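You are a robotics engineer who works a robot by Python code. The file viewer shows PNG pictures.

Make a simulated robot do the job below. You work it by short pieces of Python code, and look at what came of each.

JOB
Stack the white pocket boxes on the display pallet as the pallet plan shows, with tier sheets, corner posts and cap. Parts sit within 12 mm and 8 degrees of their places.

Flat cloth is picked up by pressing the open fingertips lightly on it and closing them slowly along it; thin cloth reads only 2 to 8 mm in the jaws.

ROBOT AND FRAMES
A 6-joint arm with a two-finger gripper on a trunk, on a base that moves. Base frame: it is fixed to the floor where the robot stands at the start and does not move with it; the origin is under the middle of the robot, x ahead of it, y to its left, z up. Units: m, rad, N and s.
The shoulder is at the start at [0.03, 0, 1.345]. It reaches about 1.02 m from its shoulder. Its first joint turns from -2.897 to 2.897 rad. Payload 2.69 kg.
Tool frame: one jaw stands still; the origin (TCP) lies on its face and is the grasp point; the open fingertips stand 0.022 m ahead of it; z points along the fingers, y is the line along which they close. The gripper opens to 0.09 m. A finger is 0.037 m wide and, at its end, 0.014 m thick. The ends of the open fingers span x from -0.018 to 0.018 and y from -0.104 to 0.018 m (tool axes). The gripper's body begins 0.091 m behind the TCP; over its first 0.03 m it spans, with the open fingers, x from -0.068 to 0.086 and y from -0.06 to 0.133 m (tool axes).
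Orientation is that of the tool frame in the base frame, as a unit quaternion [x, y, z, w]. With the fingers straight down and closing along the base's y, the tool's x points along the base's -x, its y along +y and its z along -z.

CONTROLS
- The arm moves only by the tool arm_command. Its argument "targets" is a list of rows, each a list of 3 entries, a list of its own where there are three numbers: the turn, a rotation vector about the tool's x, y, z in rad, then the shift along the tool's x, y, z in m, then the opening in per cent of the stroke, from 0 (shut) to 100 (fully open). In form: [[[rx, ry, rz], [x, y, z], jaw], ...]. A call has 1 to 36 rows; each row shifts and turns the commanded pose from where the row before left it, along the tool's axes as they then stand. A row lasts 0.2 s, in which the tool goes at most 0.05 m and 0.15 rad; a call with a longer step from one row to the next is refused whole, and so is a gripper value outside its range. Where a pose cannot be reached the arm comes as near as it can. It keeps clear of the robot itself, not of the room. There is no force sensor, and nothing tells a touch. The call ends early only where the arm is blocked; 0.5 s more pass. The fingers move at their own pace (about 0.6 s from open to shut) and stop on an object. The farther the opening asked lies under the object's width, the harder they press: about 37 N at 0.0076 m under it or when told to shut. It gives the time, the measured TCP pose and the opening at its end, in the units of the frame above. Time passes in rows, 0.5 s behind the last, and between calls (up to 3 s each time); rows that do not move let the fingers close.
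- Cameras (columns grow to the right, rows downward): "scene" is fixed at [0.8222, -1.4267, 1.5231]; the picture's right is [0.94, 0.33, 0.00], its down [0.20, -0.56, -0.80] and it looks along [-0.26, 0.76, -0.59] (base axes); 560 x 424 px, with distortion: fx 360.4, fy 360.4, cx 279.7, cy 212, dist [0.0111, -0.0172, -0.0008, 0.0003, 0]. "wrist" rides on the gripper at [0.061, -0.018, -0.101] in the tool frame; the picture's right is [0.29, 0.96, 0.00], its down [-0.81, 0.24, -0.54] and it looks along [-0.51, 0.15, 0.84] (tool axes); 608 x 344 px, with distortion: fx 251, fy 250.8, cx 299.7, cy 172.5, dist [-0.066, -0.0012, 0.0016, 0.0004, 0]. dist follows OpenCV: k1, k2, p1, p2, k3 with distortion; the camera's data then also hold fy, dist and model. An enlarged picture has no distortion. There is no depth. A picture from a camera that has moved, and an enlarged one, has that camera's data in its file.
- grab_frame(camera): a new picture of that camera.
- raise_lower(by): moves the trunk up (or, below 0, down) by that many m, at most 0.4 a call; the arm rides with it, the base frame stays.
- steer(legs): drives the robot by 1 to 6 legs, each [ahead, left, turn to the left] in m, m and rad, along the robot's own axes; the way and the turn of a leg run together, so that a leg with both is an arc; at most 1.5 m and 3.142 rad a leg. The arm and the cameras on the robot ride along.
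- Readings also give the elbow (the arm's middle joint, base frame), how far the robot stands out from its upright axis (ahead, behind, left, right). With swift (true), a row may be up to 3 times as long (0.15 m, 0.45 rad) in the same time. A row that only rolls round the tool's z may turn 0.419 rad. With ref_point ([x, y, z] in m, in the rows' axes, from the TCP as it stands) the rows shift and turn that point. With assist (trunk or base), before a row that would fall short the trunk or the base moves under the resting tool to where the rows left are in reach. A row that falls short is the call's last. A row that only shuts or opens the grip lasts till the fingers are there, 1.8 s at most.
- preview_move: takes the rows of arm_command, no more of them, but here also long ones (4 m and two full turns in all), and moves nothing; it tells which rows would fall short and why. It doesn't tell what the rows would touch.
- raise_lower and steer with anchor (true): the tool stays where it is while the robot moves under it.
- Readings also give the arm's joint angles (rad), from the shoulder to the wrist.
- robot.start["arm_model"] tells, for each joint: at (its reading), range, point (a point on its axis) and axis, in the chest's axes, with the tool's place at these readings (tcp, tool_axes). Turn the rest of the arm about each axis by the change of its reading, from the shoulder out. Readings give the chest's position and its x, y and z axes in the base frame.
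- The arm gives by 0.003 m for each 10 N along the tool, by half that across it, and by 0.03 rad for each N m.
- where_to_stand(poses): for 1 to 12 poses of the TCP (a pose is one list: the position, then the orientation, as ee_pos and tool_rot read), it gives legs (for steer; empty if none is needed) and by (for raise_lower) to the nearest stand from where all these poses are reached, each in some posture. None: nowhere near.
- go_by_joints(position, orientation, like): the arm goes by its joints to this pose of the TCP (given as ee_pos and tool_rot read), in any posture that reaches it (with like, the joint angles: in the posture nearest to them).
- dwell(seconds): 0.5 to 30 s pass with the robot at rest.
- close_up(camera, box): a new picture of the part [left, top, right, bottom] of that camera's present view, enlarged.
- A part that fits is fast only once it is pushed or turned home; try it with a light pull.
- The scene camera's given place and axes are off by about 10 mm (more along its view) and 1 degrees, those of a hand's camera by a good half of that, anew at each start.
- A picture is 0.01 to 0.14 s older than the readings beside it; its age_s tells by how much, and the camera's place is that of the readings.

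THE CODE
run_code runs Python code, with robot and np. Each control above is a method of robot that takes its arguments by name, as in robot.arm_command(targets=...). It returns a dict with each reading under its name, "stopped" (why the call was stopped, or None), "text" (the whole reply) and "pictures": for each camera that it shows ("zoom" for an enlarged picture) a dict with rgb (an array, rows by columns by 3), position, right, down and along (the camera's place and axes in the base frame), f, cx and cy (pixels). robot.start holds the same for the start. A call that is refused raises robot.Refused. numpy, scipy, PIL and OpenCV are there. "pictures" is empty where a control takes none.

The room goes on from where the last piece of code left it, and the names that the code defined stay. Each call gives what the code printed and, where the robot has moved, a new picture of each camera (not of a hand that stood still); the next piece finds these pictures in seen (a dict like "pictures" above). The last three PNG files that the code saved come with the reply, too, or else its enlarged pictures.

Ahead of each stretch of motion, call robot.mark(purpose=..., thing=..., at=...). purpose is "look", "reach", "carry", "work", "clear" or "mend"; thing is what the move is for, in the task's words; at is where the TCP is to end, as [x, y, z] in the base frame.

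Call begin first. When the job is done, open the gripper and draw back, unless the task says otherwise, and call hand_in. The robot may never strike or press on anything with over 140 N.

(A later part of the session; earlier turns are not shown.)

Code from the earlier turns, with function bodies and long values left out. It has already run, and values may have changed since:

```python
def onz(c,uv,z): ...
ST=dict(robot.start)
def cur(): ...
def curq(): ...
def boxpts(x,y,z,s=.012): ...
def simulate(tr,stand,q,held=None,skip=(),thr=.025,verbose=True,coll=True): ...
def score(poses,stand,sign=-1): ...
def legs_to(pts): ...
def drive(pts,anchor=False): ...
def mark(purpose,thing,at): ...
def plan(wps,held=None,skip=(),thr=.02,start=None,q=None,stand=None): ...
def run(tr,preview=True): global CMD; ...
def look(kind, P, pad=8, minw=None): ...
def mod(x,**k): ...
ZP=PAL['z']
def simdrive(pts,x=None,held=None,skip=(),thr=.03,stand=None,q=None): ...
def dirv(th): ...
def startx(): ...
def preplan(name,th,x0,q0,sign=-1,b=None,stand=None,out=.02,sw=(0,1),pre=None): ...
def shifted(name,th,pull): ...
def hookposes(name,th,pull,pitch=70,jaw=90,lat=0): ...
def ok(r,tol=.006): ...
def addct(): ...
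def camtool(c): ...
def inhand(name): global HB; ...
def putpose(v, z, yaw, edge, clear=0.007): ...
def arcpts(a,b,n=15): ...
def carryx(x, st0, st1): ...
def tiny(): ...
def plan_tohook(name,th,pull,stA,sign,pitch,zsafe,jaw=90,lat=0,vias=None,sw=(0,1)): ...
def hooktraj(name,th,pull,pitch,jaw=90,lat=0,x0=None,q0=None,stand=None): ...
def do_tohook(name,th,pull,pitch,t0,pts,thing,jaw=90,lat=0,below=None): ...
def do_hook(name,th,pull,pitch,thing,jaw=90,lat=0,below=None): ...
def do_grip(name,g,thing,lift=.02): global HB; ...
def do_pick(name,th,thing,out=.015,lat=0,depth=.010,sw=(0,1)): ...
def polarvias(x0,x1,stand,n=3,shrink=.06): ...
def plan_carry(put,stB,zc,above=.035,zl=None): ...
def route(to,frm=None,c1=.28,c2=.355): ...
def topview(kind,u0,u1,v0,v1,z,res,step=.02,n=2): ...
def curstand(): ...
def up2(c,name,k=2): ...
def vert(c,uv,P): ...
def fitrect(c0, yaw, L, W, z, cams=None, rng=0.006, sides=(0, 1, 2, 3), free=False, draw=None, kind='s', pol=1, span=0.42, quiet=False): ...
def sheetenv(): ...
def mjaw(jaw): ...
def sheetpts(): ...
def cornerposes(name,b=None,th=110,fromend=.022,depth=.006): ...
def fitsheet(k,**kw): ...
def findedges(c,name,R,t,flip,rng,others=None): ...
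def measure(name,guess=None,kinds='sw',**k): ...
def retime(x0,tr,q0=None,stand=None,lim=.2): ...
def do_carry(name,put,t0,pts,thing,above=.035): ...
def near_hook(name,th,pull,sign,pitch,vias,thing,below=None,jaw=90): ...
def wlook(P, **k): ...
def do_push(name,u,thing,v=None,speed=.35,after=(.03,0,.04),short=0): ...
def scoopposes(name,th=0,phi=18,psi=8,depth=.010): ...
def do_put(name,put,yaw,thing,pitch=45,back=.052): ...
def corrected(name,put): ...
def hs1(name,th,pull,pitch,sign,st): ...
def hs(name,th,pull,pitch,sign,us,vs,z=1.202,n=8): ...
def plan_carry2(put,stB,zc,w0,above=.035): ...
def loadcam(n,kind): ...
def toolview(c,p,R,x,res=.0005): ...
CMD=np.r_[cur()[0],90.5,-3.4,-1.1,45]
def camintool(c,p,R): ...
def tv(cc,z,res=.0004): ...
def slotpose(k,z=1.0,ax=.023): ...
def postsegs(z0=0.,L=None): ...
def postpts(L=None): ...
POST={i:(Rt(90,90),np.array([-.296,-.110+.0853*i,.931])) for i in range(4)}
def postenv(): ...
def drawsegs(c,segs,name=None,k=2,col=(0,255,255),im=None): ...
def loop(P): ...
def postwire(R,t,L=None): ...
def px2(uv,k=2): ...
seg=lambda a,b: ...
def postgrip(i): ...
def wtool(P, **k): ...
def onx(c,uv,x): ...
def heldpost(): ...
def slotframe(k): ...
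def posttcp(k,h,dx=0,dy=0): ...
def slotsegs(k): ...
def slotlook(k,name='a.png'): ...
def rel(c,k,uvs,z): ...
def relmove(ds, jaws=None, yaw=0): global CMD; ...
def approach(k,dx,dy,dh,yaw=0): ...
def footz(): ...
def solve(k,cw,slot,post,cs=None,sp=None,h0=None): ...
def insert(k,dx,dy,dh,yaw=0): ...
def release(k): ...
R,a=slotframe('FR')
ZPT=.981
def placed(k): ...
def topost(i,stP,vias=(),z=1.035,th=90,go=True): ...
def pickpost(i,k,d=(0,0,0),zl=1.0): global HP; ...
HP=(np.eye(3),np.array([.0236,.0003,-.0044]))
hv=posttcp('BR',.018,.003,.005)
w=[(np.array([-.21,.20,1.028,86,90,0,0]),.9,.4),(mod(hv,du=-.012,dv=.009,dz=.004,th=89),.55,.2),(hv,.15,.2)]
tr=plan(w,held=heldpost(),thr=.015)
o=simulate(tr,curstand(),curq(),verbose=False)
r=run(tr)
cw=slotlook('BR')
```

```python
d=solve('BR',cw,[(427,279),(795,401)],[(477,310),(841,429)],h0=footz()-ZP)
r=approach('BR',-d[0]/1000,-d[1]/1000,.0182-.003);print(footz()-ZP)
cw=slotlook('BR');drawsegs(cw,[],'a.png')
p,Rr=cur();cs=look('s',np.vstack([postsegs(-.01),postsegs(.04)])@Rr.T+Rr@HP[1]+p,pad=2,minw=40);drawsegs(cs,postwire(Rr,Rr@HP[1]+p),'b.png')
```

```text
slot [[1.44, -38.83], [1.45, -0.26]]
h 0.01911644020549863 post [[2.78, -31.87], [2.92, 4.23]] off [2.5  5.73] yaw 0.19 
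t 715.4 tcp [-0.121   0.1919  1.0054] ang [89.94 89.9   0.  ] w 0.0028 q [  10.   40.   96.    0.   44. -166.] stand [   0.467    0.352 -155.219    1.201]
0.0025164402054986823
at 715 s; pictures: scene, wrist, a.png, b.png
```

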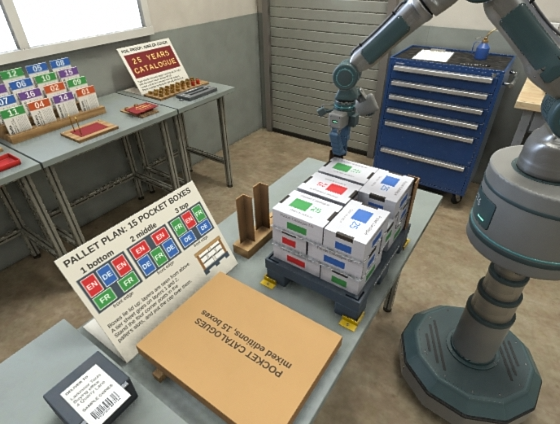

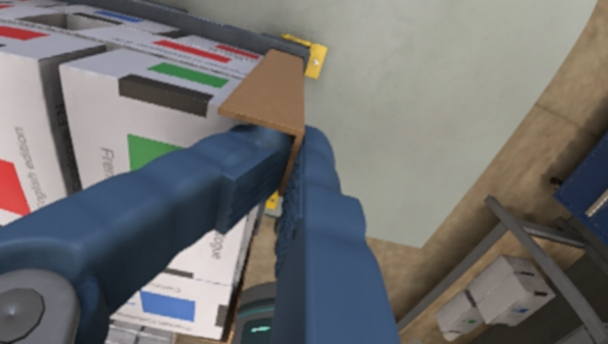

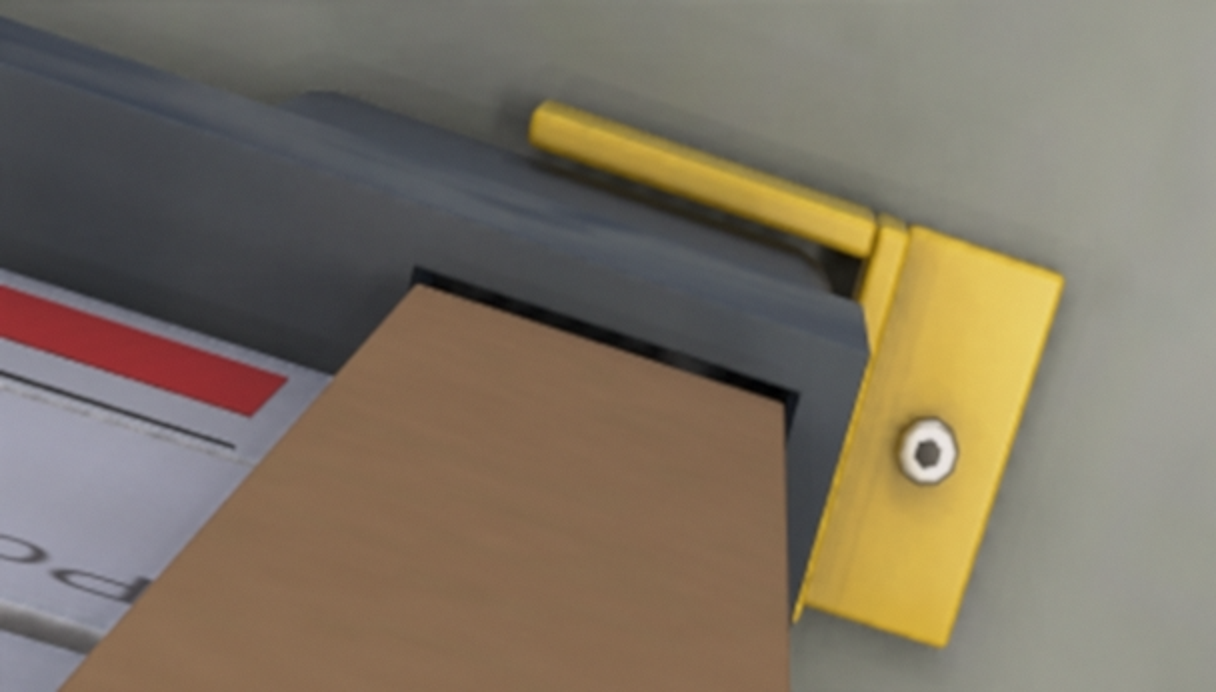

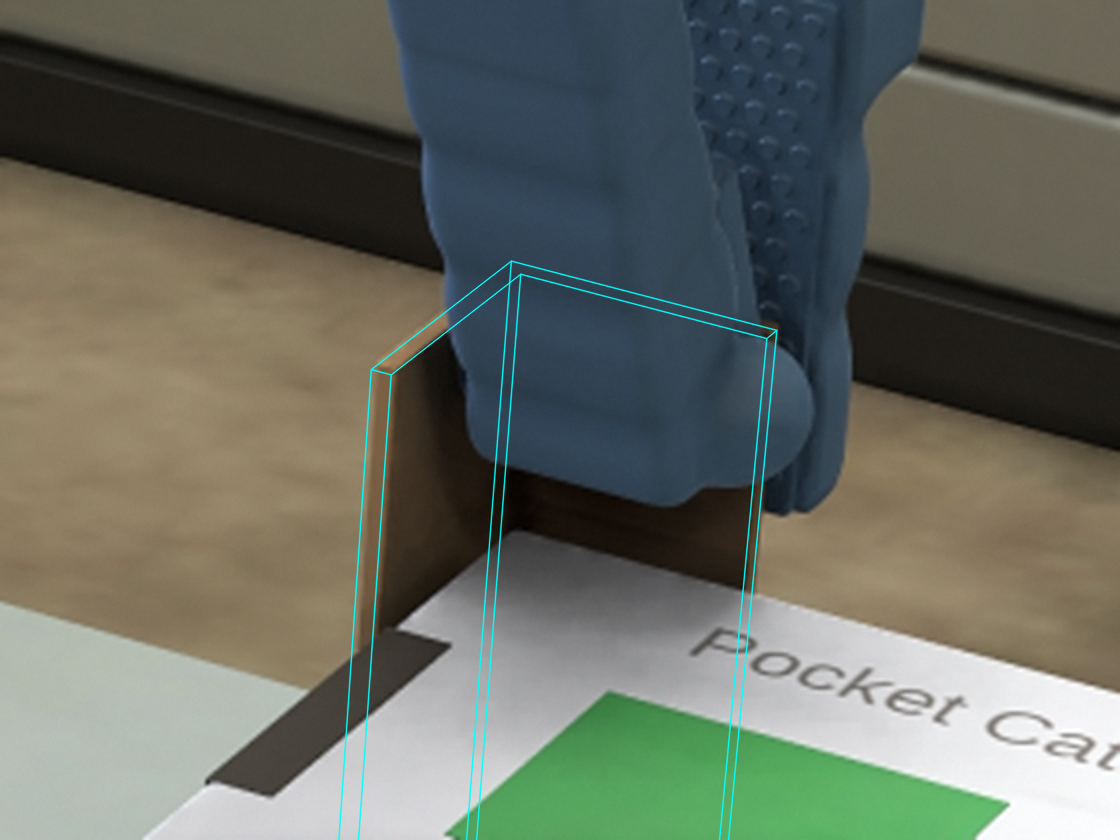

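```python
d=solve('BR',cw,[(415,266),(800,392)],[(419,283),(783,403)],h0=.0035)
assert np.abs(d).max()<1.5
r=insert('BR',-d[0]/1000,-d[1]/1000,.0115);print(footz()-ZP)
cw=slotlook('BR');drawsegs(cw,[],'a.png')
```

```text
slot [[1.39, -39.13], [1.55, -0.83]]
h 0.0035 post [[0.56, -38.16], [0.61, -2.26]] off [ 0.22 -0.23] yaw -0.16 
t 716.7 tcp [-0.1206  0.1917  0.9928] ang [89.94 89.9   0.  ] w 0.0028 q [  10.   41.   96.    0.   43. -166.] stand [   0.467    0.352 -155.219    1.201]
-0.010083559794501373
at 717 s; pictures: scene, wrist, a.png
```

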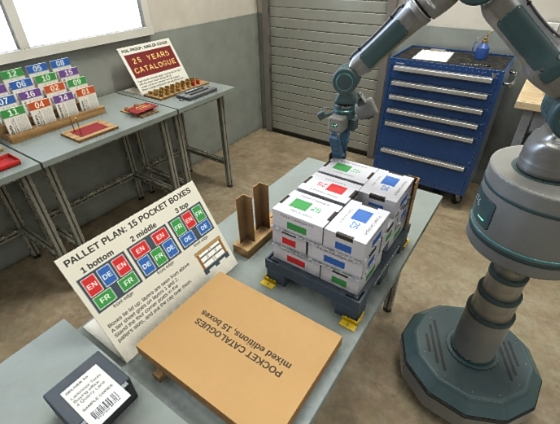

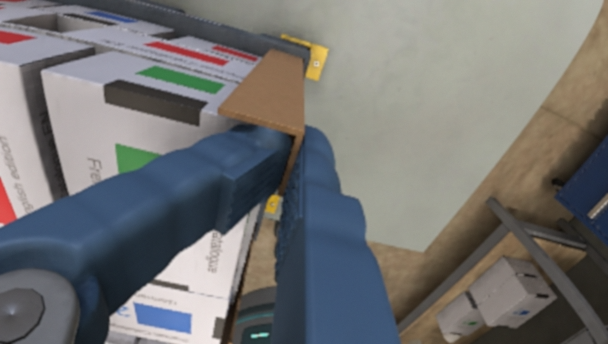

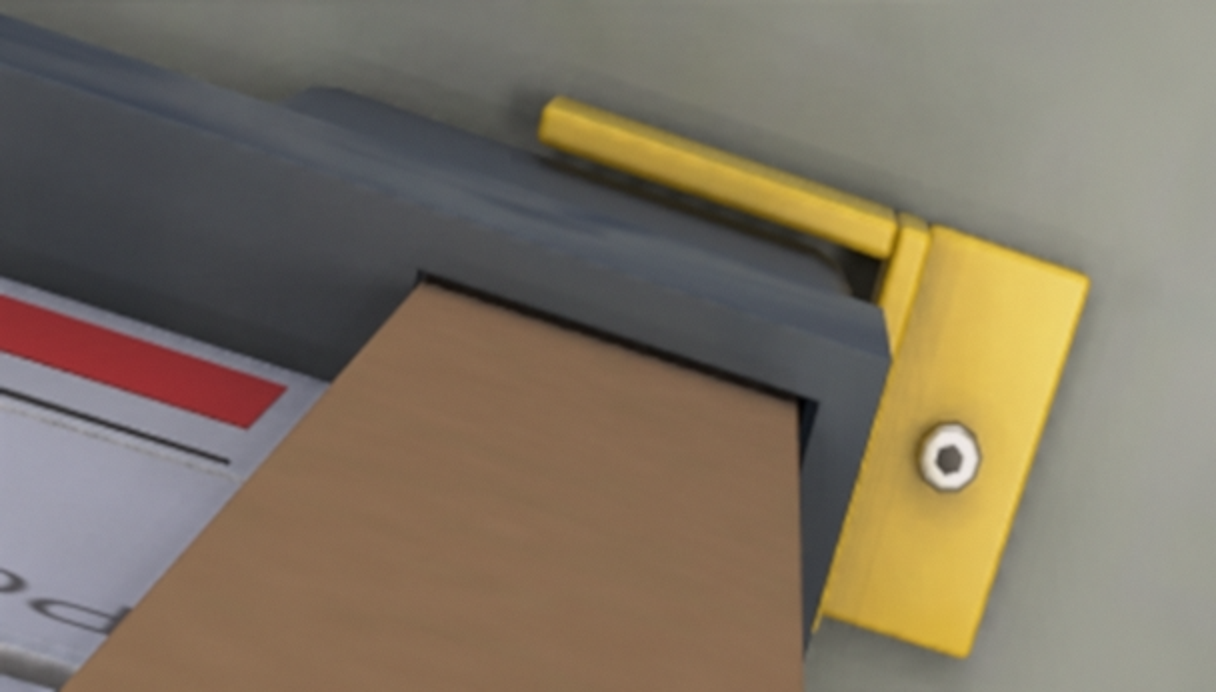

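```python
r=release('BR');placed('BR')
def checkpost(k):
    R,tp=POST[k]
    cs=look('s',np.vstack([postsegs(-.015),postsegs(.015)])@R.T+tp,pad=2,minw=40);drawsegs(cs,loop(postsegs()@R.T+tp),'b.png')
    cw=wlook(np.vstack([postsegs(-.005),postsegs(.18)])@R.T+tp,pad=6);drawsegs(cw,loop(postsegs()@R.T+tp),'a.png')
checkpost('BR')
for st in[(.47,-.38,-200,1.2),(.47,-.39,-205,1.2),(.467,-.31,-200,1.2)]:
    print(st)
    for nm,x in [('p%d'%i,mod(postgrip(i),z=z)) for i in(0,1) for z in(.926,1.035)]+[(k,posttcp(k,.02)) for k in('FL','BL')]+[('via',np.array([.122,-.23,1.03,270,90,0]))]:
        s,Q=score([x],st,1);print('  ',nm,round(s),None if Q is None else Q[0])
```

```text
t 719.1 tcp [-0.1222  0.1955  1.0454] ang [89.83 89.95  0.  ] w 0.0199 q [  11.   37.   95.    0.   49. -166.] stand [   0.467    0.352 -155.219    1.201]
(0.47, -0.38, -200, 1.2)
   p0 12 [  0.  75.  37.   0.  68. 160.]
   p0 12 [  0.  68.  35.   0.  77. 160.]
   p1 -99 None
   p1 -99 None
   FL 12 [  9.  18. 135.   0.  27. -29.]
   BL 42 [-1. 43. 86.  0. 50. 71.]
   via 9 [  4.  15. 138.   0.  27. -24.]
(0.47, -0.39, -205, 1.2)
   p0 13 [ -4.  76.  35.   0.  69. 159.]
   p0 13 [ -4.  69.  33.   0.  78. 159.]
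   p1 -99 None
   p1 -99 None
   FL 13 [  5.  18. 134.   0.  28. -30.]
   BL 42 [-5. 44. 86.  0. 51. 70.]
   via 10 [  0.  16. 137.   0.  28. -25.]
(0.467, -0.31, -200, 1.2)
   p0 7 [ -5.  69.  50.   0.  61. 165.]
   p0 7 [ -5.  61.  49.   0.  70. 165.]
   p1 13 [  1.  76.  35.   0.  69. 159.]
   p1 13 [  1.  69.  33.   0.  78. 159.]
   FL 7 [ -1.  15. 140.   0.  25. -19.]
   BL 39 [-7. 41. 92.  0. 48. 77.]
   via 5 [ -7.  13. 142.   0.  26. -13.]
at 719 s; pictures: scene, wrist, b.png, a.png
```

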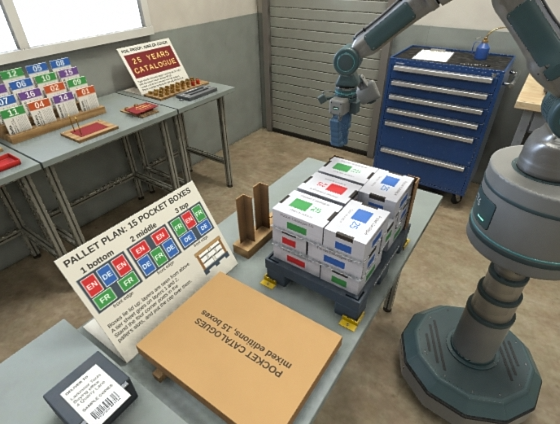

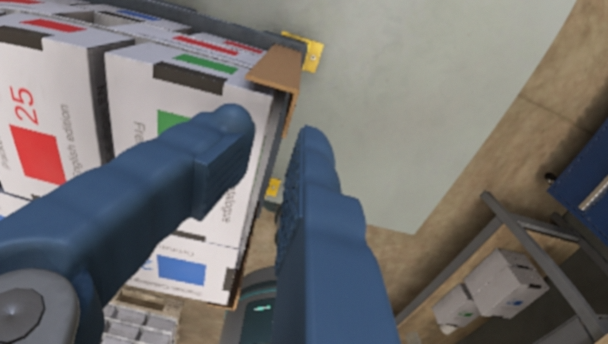

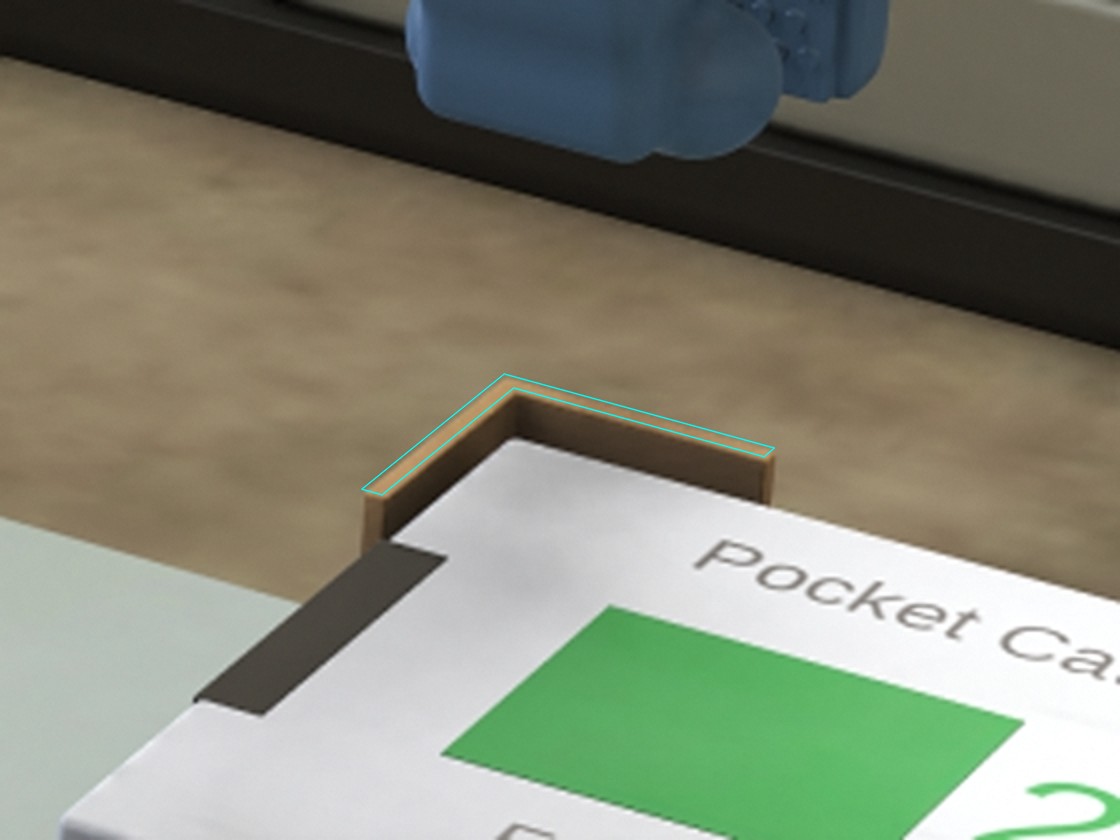

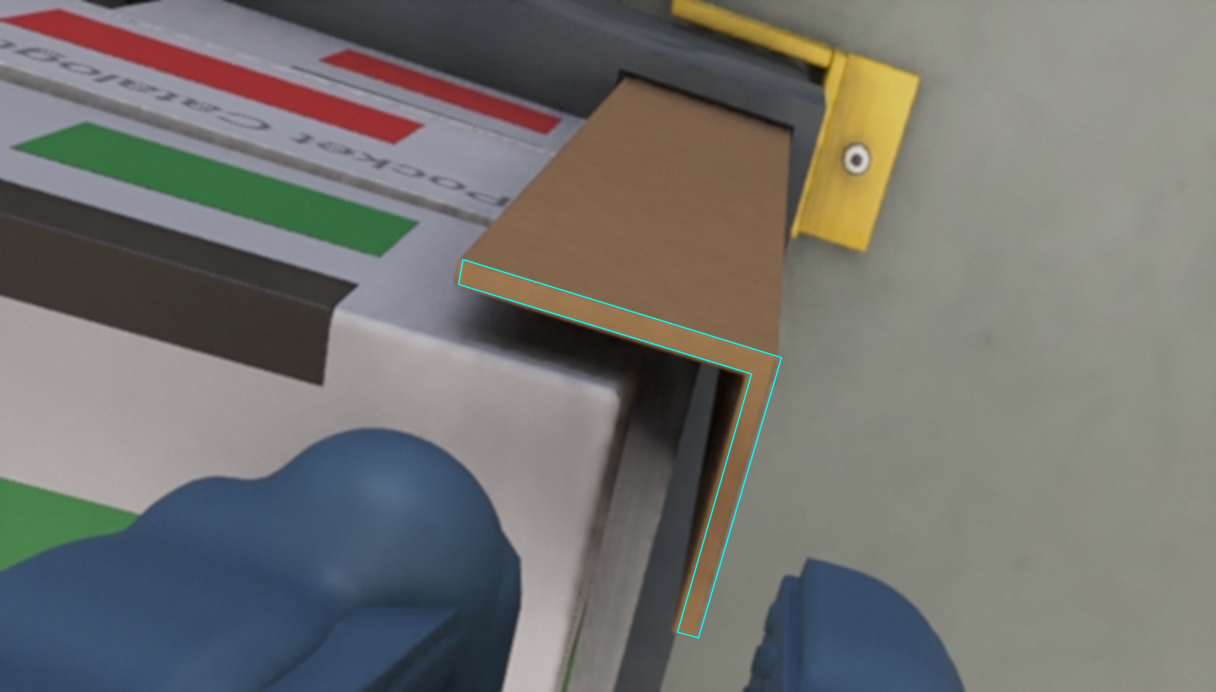

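```python
st=(.467,.168,-165,1.2)
for nm,x in [('p%d'%i,mod(postgrip(i),z=z)) for i in(0,1) for z in(.926,1.035)]+[(k,posttcp(k,.02)) for k in('FL','BL')]:
    s,Q=score([x],st,1);print('  ',nm,round(s),None if Q is None else Q[0])
cw=topost(0,(.467,.168,-165))
```

```text
p0 12 [  -5.   75.   38.    0.   68. -160.]
   p0 12 [  -5.   67.   36.    0.   77. -160.]
   p1 6 [   1.   69.   51.    0.   61. -166.]
   p1 6 [   1.   61.   50.    0.   70. -166.]
   FL 27 [-33.  28. 116.   0.  36.  47.]
   BL 48 [-14.  50.  74.   0.  57. 119.]
[-0.2168 -0.0423  1.035  99.7806 90.      0.     22.    ]
8 rows err 0.0000 q_end [  -5.   67.   37.    0.   76. -160.] margins [154.  51.  35. 164.  39.   7.] min|j6| 49 maxstep 0.20
drive: top 0.28 frame 0.36 bench 1.09 {} end tcp [-0.2743 -0.1041  1.035 ]
[[0.06307656258269333, 0.17289853230826074, -0.17070302888961592]]
t 721.7 tcp [-0.2151 -0.0422  1.0342] ang [99.73 90.1   0.  ] w 0.0199 q [  -5.   65.   40.   -0.   74. -159.] stand [   0.466    0.35  -155.219    1.202]
  err mm [ 1.7  0.  -0.8] deg [ 0.04  0.36 -0.05]
t 723.5 tcp [-0.2722 -0.1035  1.0348] ang [89.83 90.3   0.  ] w 0.0199 q [  -5.   65.   41.   -0.   74. -160.] stand [   0.467    0.166 -164.616    1.202]
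at 724 s; pictures: scene, wrist, a.png
```

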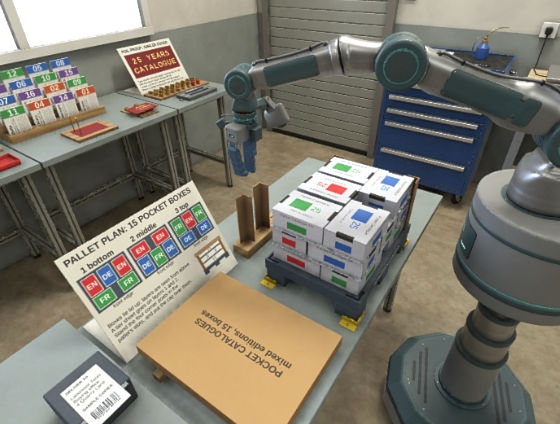

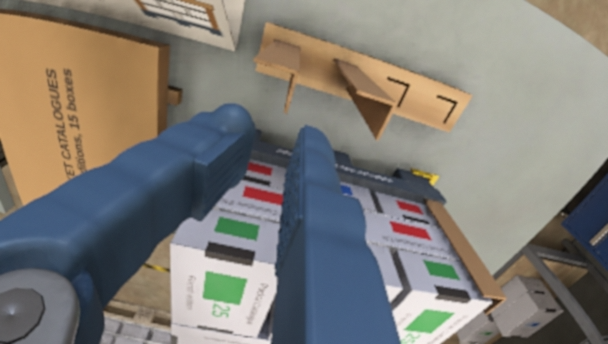

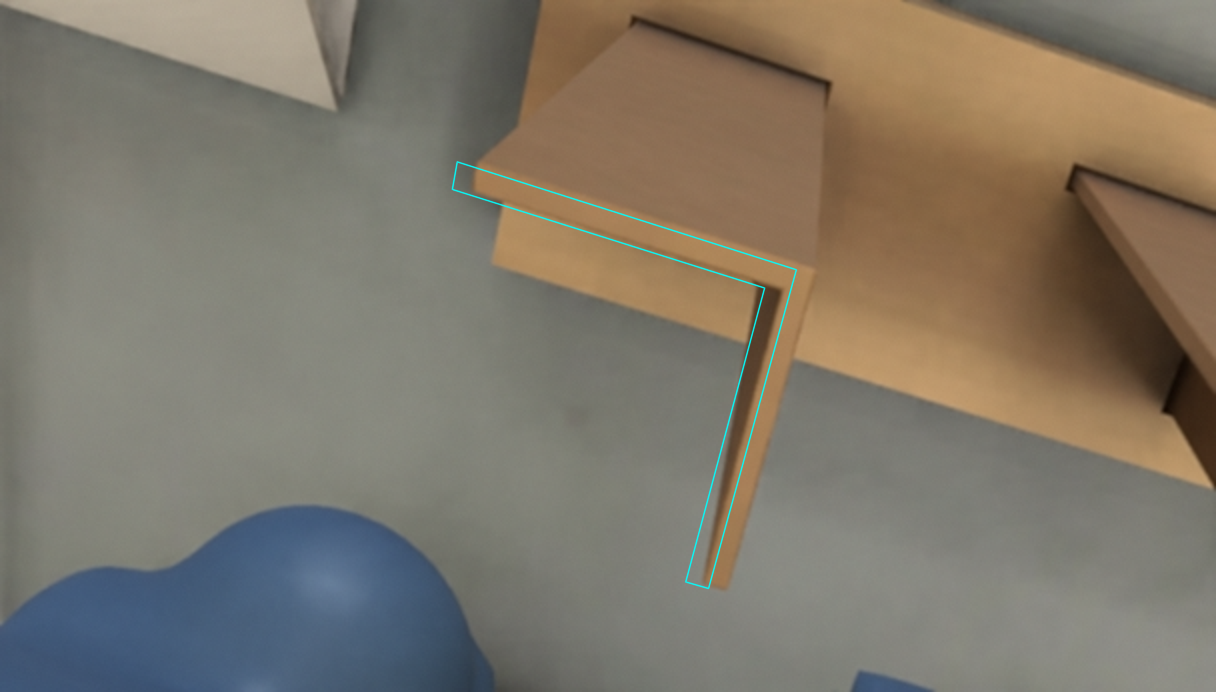

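```python
a_=onz(cw,px2((815,269)),.9307);d=a_-POST[0][1];print(d)
cw=pickpost(0,'FL',(d[0]+.0004,d[1],0),zl=1.01)
```

```text
[-0.0006  0.0019  0.    ]
17 rows err 0.0000 q_end [  -5.   68.   38.    0.   73. -160.] margins [159.  44.  36. 164.  41.  12.] min|j6| 67 maxstep 0.04
t 728.0 tcp [-0.2745 -0.1063  1.0089] ang [89.83 89.76  0.  ] w 0.0033 q [  -5.   67.   39.    0.   73. -160.] stand [   0.467    0.167 -164.616    1.202]
  err mm [-0.   0.9 -1.1] deg [-0.24  0.08 -0.17]
at 728 s; pictures: scene, wrist, a.png
```

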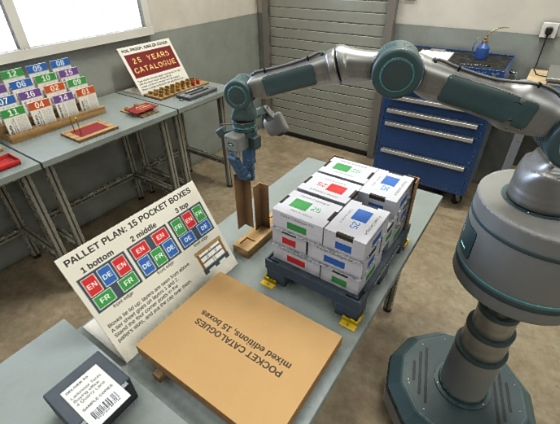

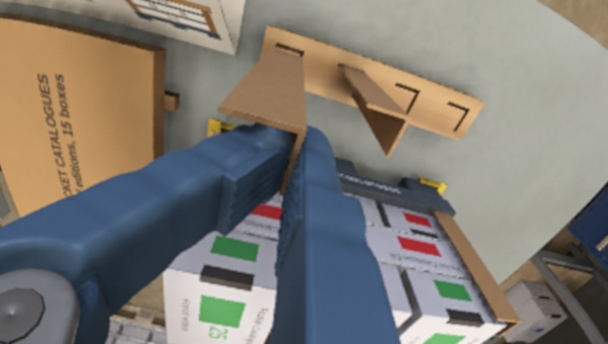

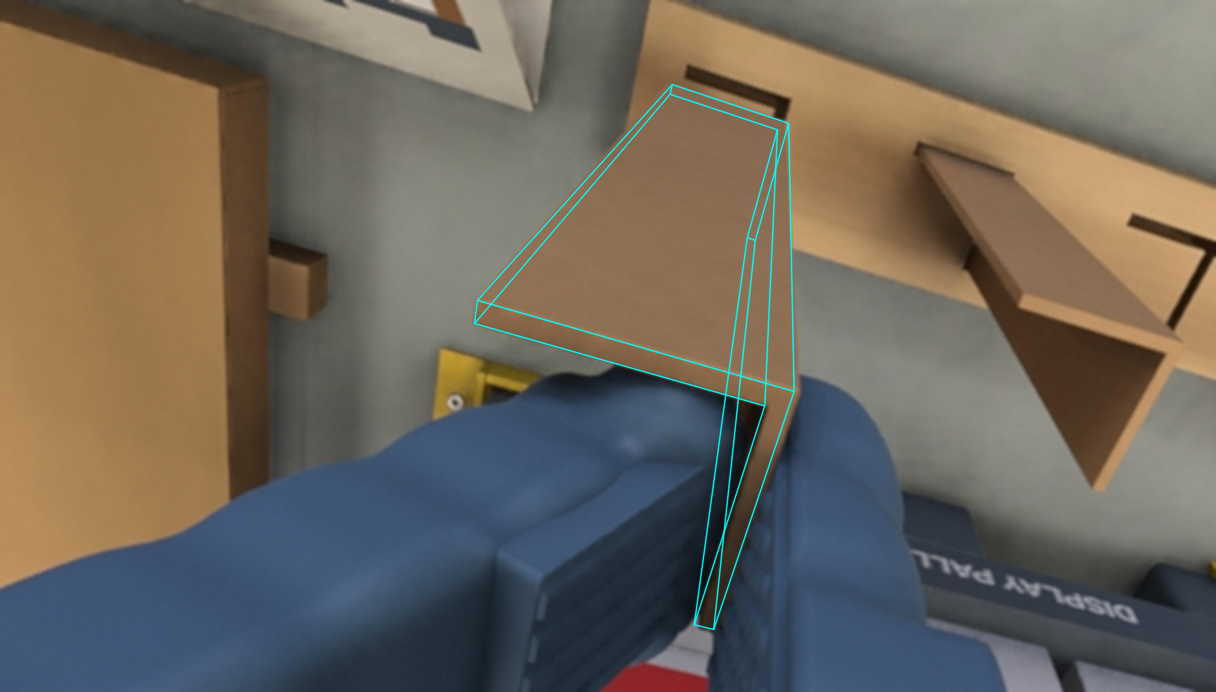

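```python
HP=(np.eye(3),np.array([.0245,.0003,-.0038]))
hv=posttcp('FL',.018,.003,.005);mark('carry','corner post',posttcp('FL',-.008))
w=[(np.array([-.205,-.175,1.035,62,90,0,0]),1,.4),(np.array([-.16,-.255,1.035,30,90,0,0]),1,.4),(np.array([.125,-.26,1.03,-72,90,0,0]),1,.4),(mod(hv,du=.011,dv=-.012,dz=.004),.8,.2),(hv,.15,.2)]
tr=plan(w,held=heldpost(),thr=.035);o=simulate(tr,curstand(),curq(),held=heldpost(),thr=.02,verbose=False)
assert o[2].min()>.07 and all(v[1]>len(tr)-6 for v in o[4].values())
r=run(tr);ok(r,.01);print(footz()-ZP);cw=slotlook('FL');drawsegs(cw,[],'a.png')
R,a=slotframe('FL');cs=look('s',np.array([[.012,.012,0],[-.045,-.045,-.03],[.012,-.045,0],[-.045,.012,0]])@R.T+a,pad=2,minw=40);drawsegs(cs,[],'b.png')
```

```text
26 rows err 0.0000 q_end [-33.  28. 116.   0.  35.  48.] margins [127.  51.  31. 164.  43.  16.] min|j6| 35 maxstep 0.18
   near: held-DE2 6mm@25, held-sheet1 7mm@25, held-DE4 9mm@25, held-sheet2 9mm@25, held-FR1 10mm@25, held-board2 14mm@3, held-pallet 18mm@25, moving-DE4 21mm@25, fixed-DE4 24mm@25
Traceback (most recent call last):
  File "code190", line 5, in <module>
    assert o[2].min()>.07 and all(v[1]>len(tr)-6 for v in o[4].values())
           ^^^^^^^^^^^^^^^^^^^^^^^^^^^^^^^^^^^^^^^^^^^^^^^^^^^^^^^^^^^^^
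AssertionError
at 728 s; pictures: none, as the robot has not moved
```

```python
w=[(np.array([-.195,-.16,1.04,62,90,0,0]),1,.4),(np.array([-.165,-.26,1.04,30,90,0,0]),1,.4),(np.array([.125,-.26,1.03,-72,90,0,0]),1,.4),(mod(hv,du=.011,dv=-.012,dz=.004),.8,.2),(hv,.15,.2)]
tr=plan(w,held=heldpost(),thr=.035);o=simulate(tr[:-5],curstand(),curq(),held=heldpost(),thr=.04)
assert o[2].min()>.07 and all(v[0]>.02 for v in o[4].values())
r=run(tr);ok(r,.01);print(footz()-ZP);cw=slotlook('FL');drawsegs(cw,[],'a.png')
R,a=slotframe('FL');cs=look('s',np.array([[.012,.012,0],[-.045,-.045,-.03],[.012,-.045,0],[-.045,.012,0]])@R.T+a,pad=2,minw=40);drawsegs(cs,[],'b.png')
```

```text
26 rows err 0.0000 q_end [-33.  28. 116.   0.  35.  48.] margins [127.  51.  31. 164.  43.  15.] min|j6| 35 maxstep 0.18
   near: held-DE2 6mm@25, held-sheet1 7mm@25, held-DE4 9mm@25, held-sheet2 9mm@25, held-FR1 10mm@25, held-pallet 18mm@25, moving-DE4 21mm@25, fixed-DE4 24mm@25, held-board2 29mm@3
21 rows err 0.0000 q_end [-37.  31. 110.   0.  40.  38.] margins [127.  51.  37. 164.  43.  15.] min|j6| 40 maxstep 0.18
   near: held-sheet2 21mm@20, held-sheet1 22mm@20, held-DE4 25mm@20, held-pallet 26mm@20, held-FR1 28mm@20, held-DE2 28mm@20, held-board2 29mm@3, held-FR4 39mm@15
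t 733.7 tcp [ 0.1233 -0.1982  1.0214] ang [-89.81  89.89   0.  ] w 0.0033 q [-33.  28. 116.  -0.  36.  48.] stand [   0.471    0.167 -164.616    1.202]
  err mm [ 1.   0.3 -0. ] deg [0.11 0.01 0.19]
0.017962662293832476
at 734 s; pictures: scene, wrist, a.png, b.png
```

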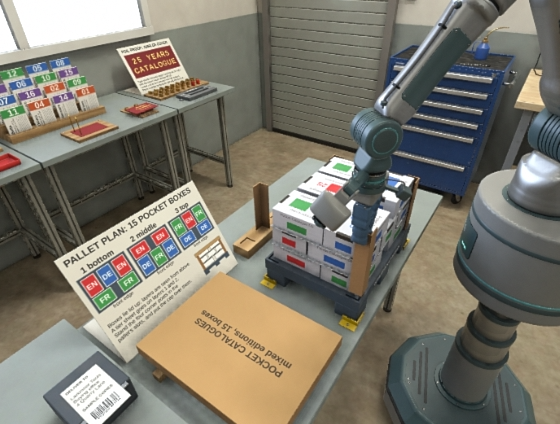

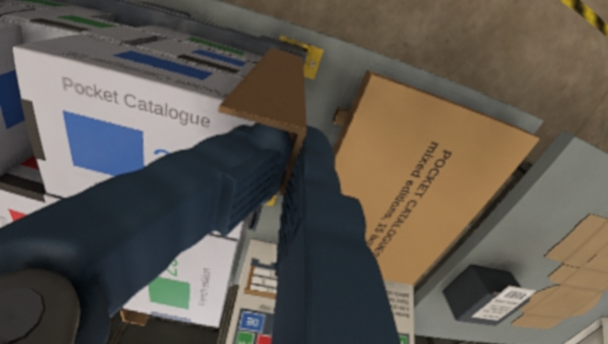

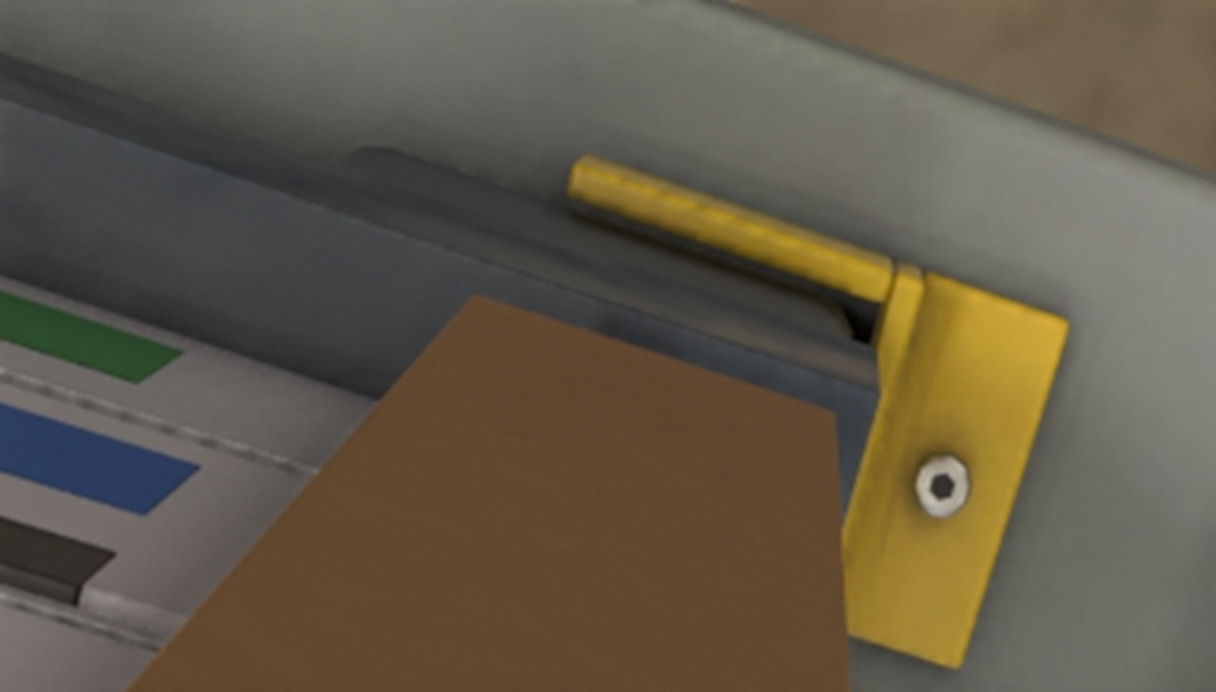

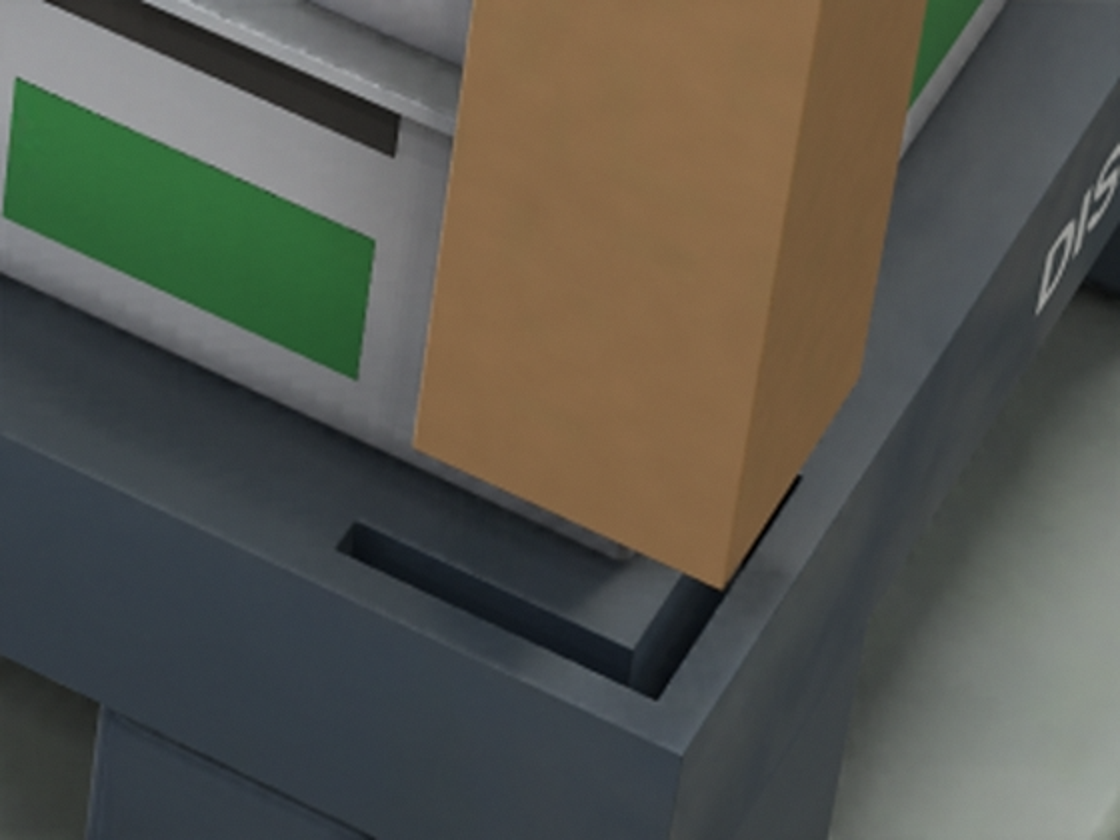

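```python
D=rel(cw,'FL',[(0,99),(500,266),(879,393)],ZP);print(D.round(2))
Ss=rel(cs,'FL',[(656,699),(335,548)],ZP);print(Ss.round(2))
for h in(.016,.018,.020):
    P=rel(cw,'FL',[(475,295),(834,411)],ZP+h);dw=np.array([P[:,0].mean()-(D[1:,0].mean()-5.55-1.1),P[:,1].mean()-(D[2,1]-5.55-19.1)])
    Ps=rel(cs,'FL',[(723,589),(414,446)],ZP+h);ds=np.array([Ps[:,0].mean()-Ss[:,0].mean(),Ps[:,1].mean()-Ss[:,1].mean()+1.1]);print(h,dw.round(2),ds.round(2),P.round(2).tolist(),Ps.round(2).tolist())
```

```text
[[  4.17 -83.34]
 [  4.37 -32.45]
 [  4.5    7.99]]
[[  0.91   1.07]
 [-37.16   1.11]]
0.016 [5.6  1.88] [ 4.84 -3.09] [[3.17, -32.97], [3.6, 3.41]] [[4.8, -3.11], [-31.36, -3.1]]
0.018 [5.86 1.92] [ 5.43 -1.34] [[3.44, -32.81], [3.86, 3.33]] [[5.34, -1.35], [-30.72, -1.35]]
0.02 [6.13 1.96] [6.02 0.41] [[3.7, -32.65], [4.12, 3.25]] [[5.88, 0.4], [-30.08, 0.41]]
at 734 s; pictures: none, as the robot has not moved
```

```python
r=approach('FL',-.00635,-.0019,.018);print(footz()-ZP)
cw=slotlook('FL');drawsegs(cw,[],'a.png')
R,a=slotframe('FL');cs=look('s',np.array([[.012,.012,0],[-.045,-.045,-.03],[.012,-.045,0],[-.045,.012,0]])@R.T+a,pad=2,minw=40);drawsegs(cs,[],'b.png')
```

```text
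t 734.9 tcp [ 0.1167 -0.1968  1.0025] ang [-89.81  89.89   0.  ] w 0.0033 q [-32.  30. 116.  -0.  34.  48.] stand [   0.471    0.167 -164.616    1.202]
-0.0009373377061676624
at 735 s; pictures: scene, wrist, a.png, b.png
```

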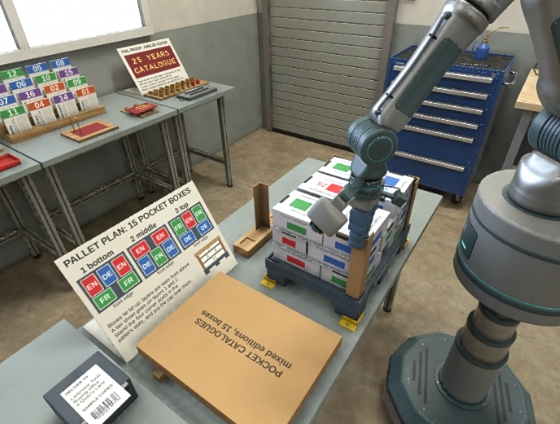

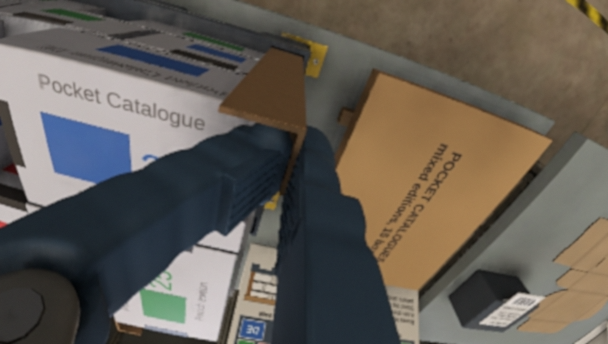

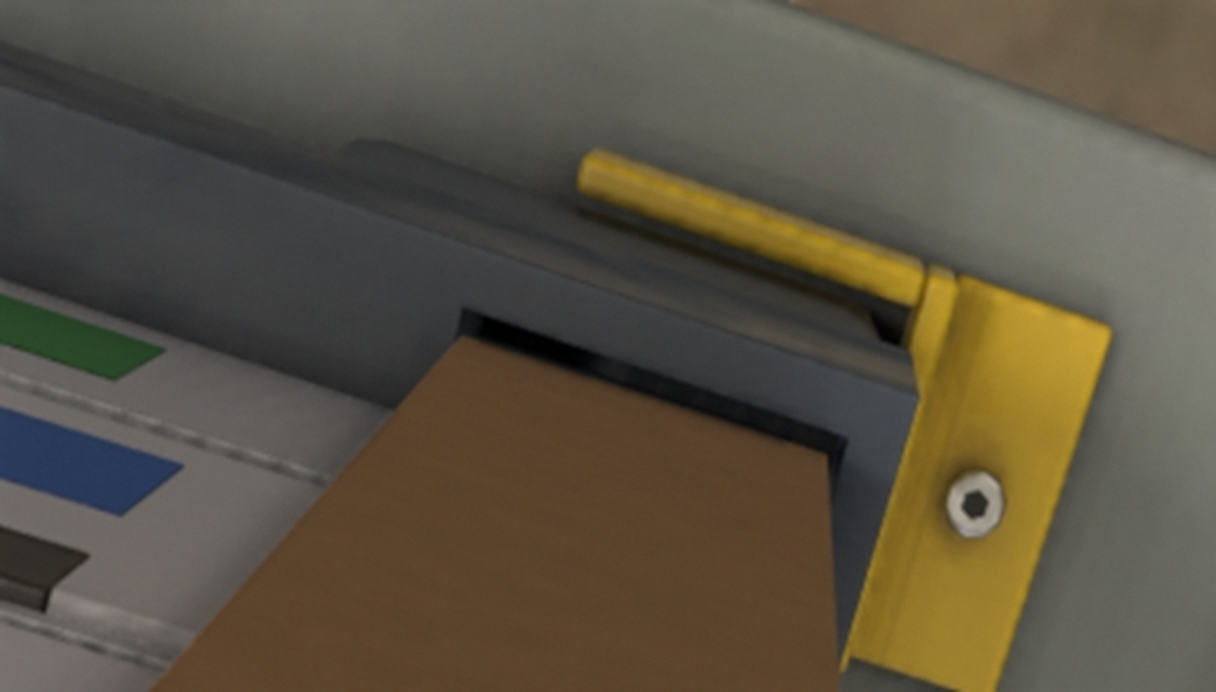

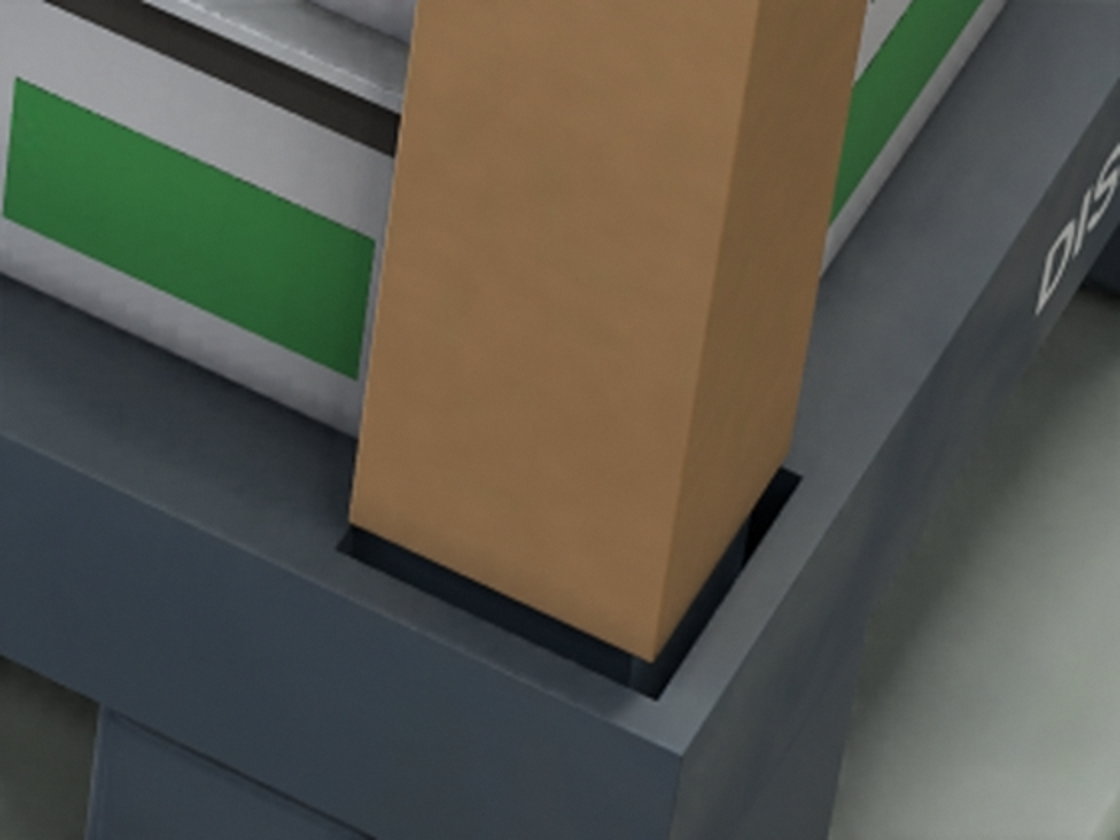

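```python
for h in(.002,.003,.004):
    d=solve('FL',cw,[(464,308),(847,437)],[(463,336),(827,455)],h0=h)
    Ps=rel(cs,'FL',[(651,662),(349,522)],ZP+h);print('   scene',np.array([Ps[:,0].mean()-Ss[:,0].mean(),Ps[:,1].mean()-Ss[:,1].mean()+1.1]).round(2))
d=solve('FL',cw,[(464,308),(847,437)],[(463,336),(827,455)],h0=.003);assert np.abs(d).max()<1.5
r=insert('FL',-d[0]/1000,-d[1]/1000,.0102);print(footz()-ZP)
cw=slotlook('FL');drawsegs(cw,[],'a.png')
cs=look('s',np.array([[.012,.012,0],[-.045,-.045,-.03],[.012,-.045,0],[-.045,.012,0]])@R.T+a,pad=2,minw=40);drawsegs(cs,[],'b.png')
```

```text
slot [[-0.63, -34.6], [-0.58, 3.31]]
h 0.002 post [[-2.7, -33.98], [-2.4, 1.87]] off [-0.84 -0.41] yaw 0.41 
   scene [-0.9  -1.51]
slot [[-0.63, -34.6], [-0.58, 3.31]]
h 0.003 post [[-2.56, -33.9], [-2.26, 1.83]] off [-0.71 -0.39] yaw 0.41 
   scene [-0.6  -0.65]
slot [[-0.63, -34.6], [-0.58, 3.31]]
h 0.004 post [[-2.43, -33.81], [-2.13, 1.79]] off [-0.58 -0.37] yaw 0.41 
   scene [-0.31  0.21]
slot [[-0.63, -34.6], [-0.58, 3.31]]
h 0.003 post [[-2.56, -33.9], [-2.26, 1.83]] off [-0.71 -0.39] yaw 0.41 
t 736.3 tcp [ 0.1184 -0.1964  0.993 ] ang [-89.81  89.77   0.  ] w 0.0033 q [-33.  31. 116.  -0.  32.  48.] stand [   0.471    0.167 -164.616    1.202]
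-0.01044301012283455
at 736 s; pictures: scene, wrist, a.png, b.png
```

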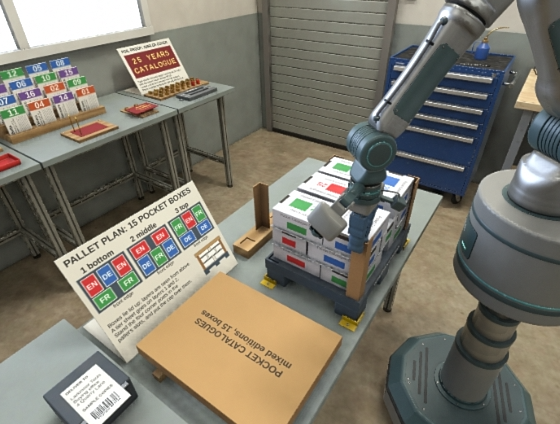

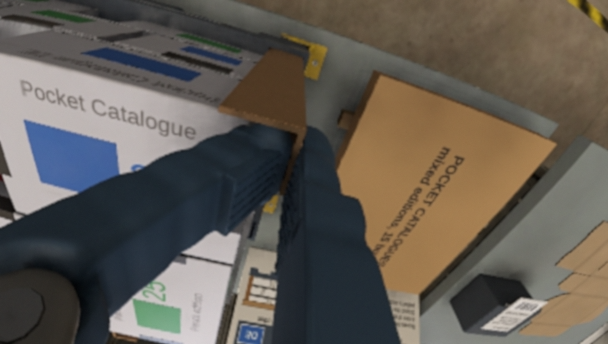

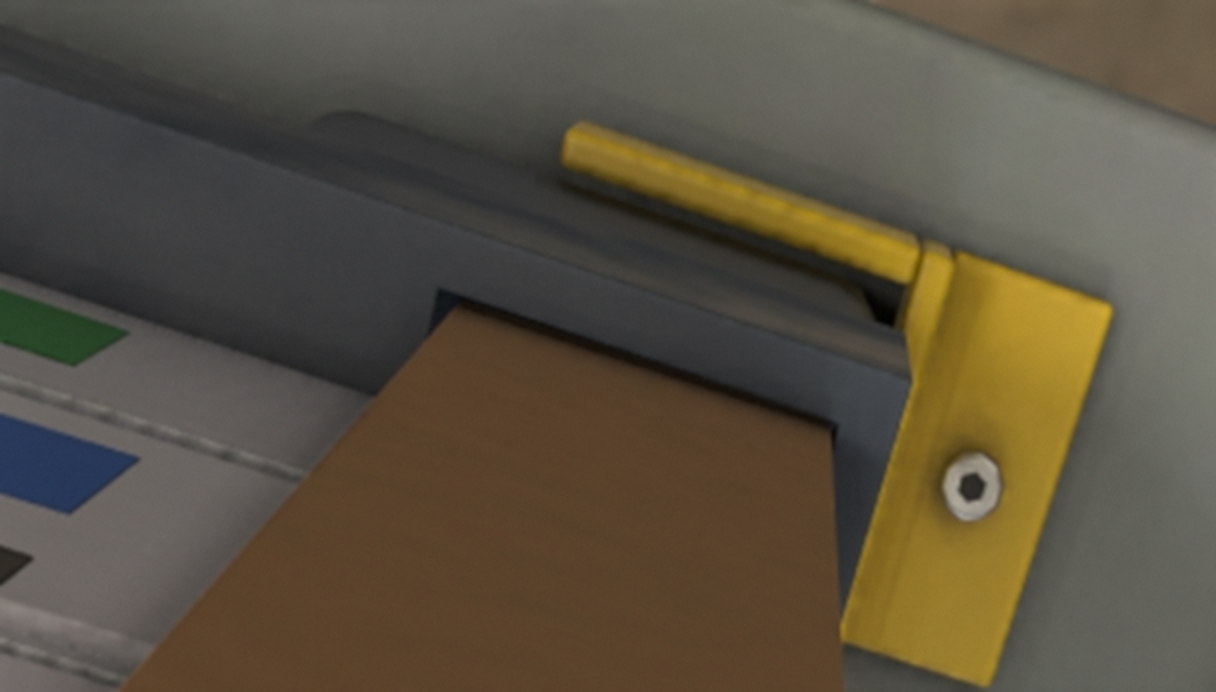

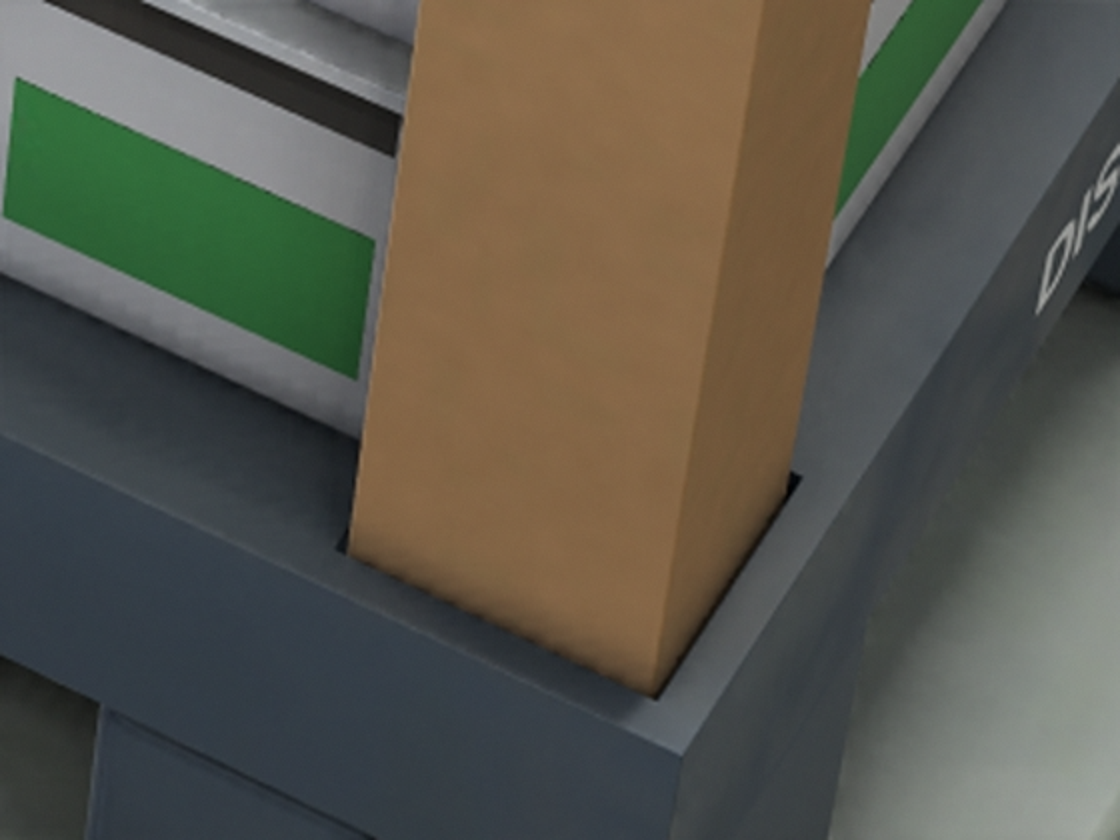

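```python
r=release('FL');placed('FL');checkpost('FL')
CAPV=[wlook(boxpts((-.05,.2),(-.62,-.27),(.72,.78)),pad=4)];up2(CAPV[0],'n.png')
```

```text
t 738.7 tcp [ 0.1179 -0.2015  1.0436] ang [-89.81  89.77   0.  ] w 0.0197 q [-33.  26. 114.  -0.  40.  48.] stand [   0.471    0.167 -164.616    1.202]
at 739 s; pictures: scene, wrist, b.png, a.png, n.png
```

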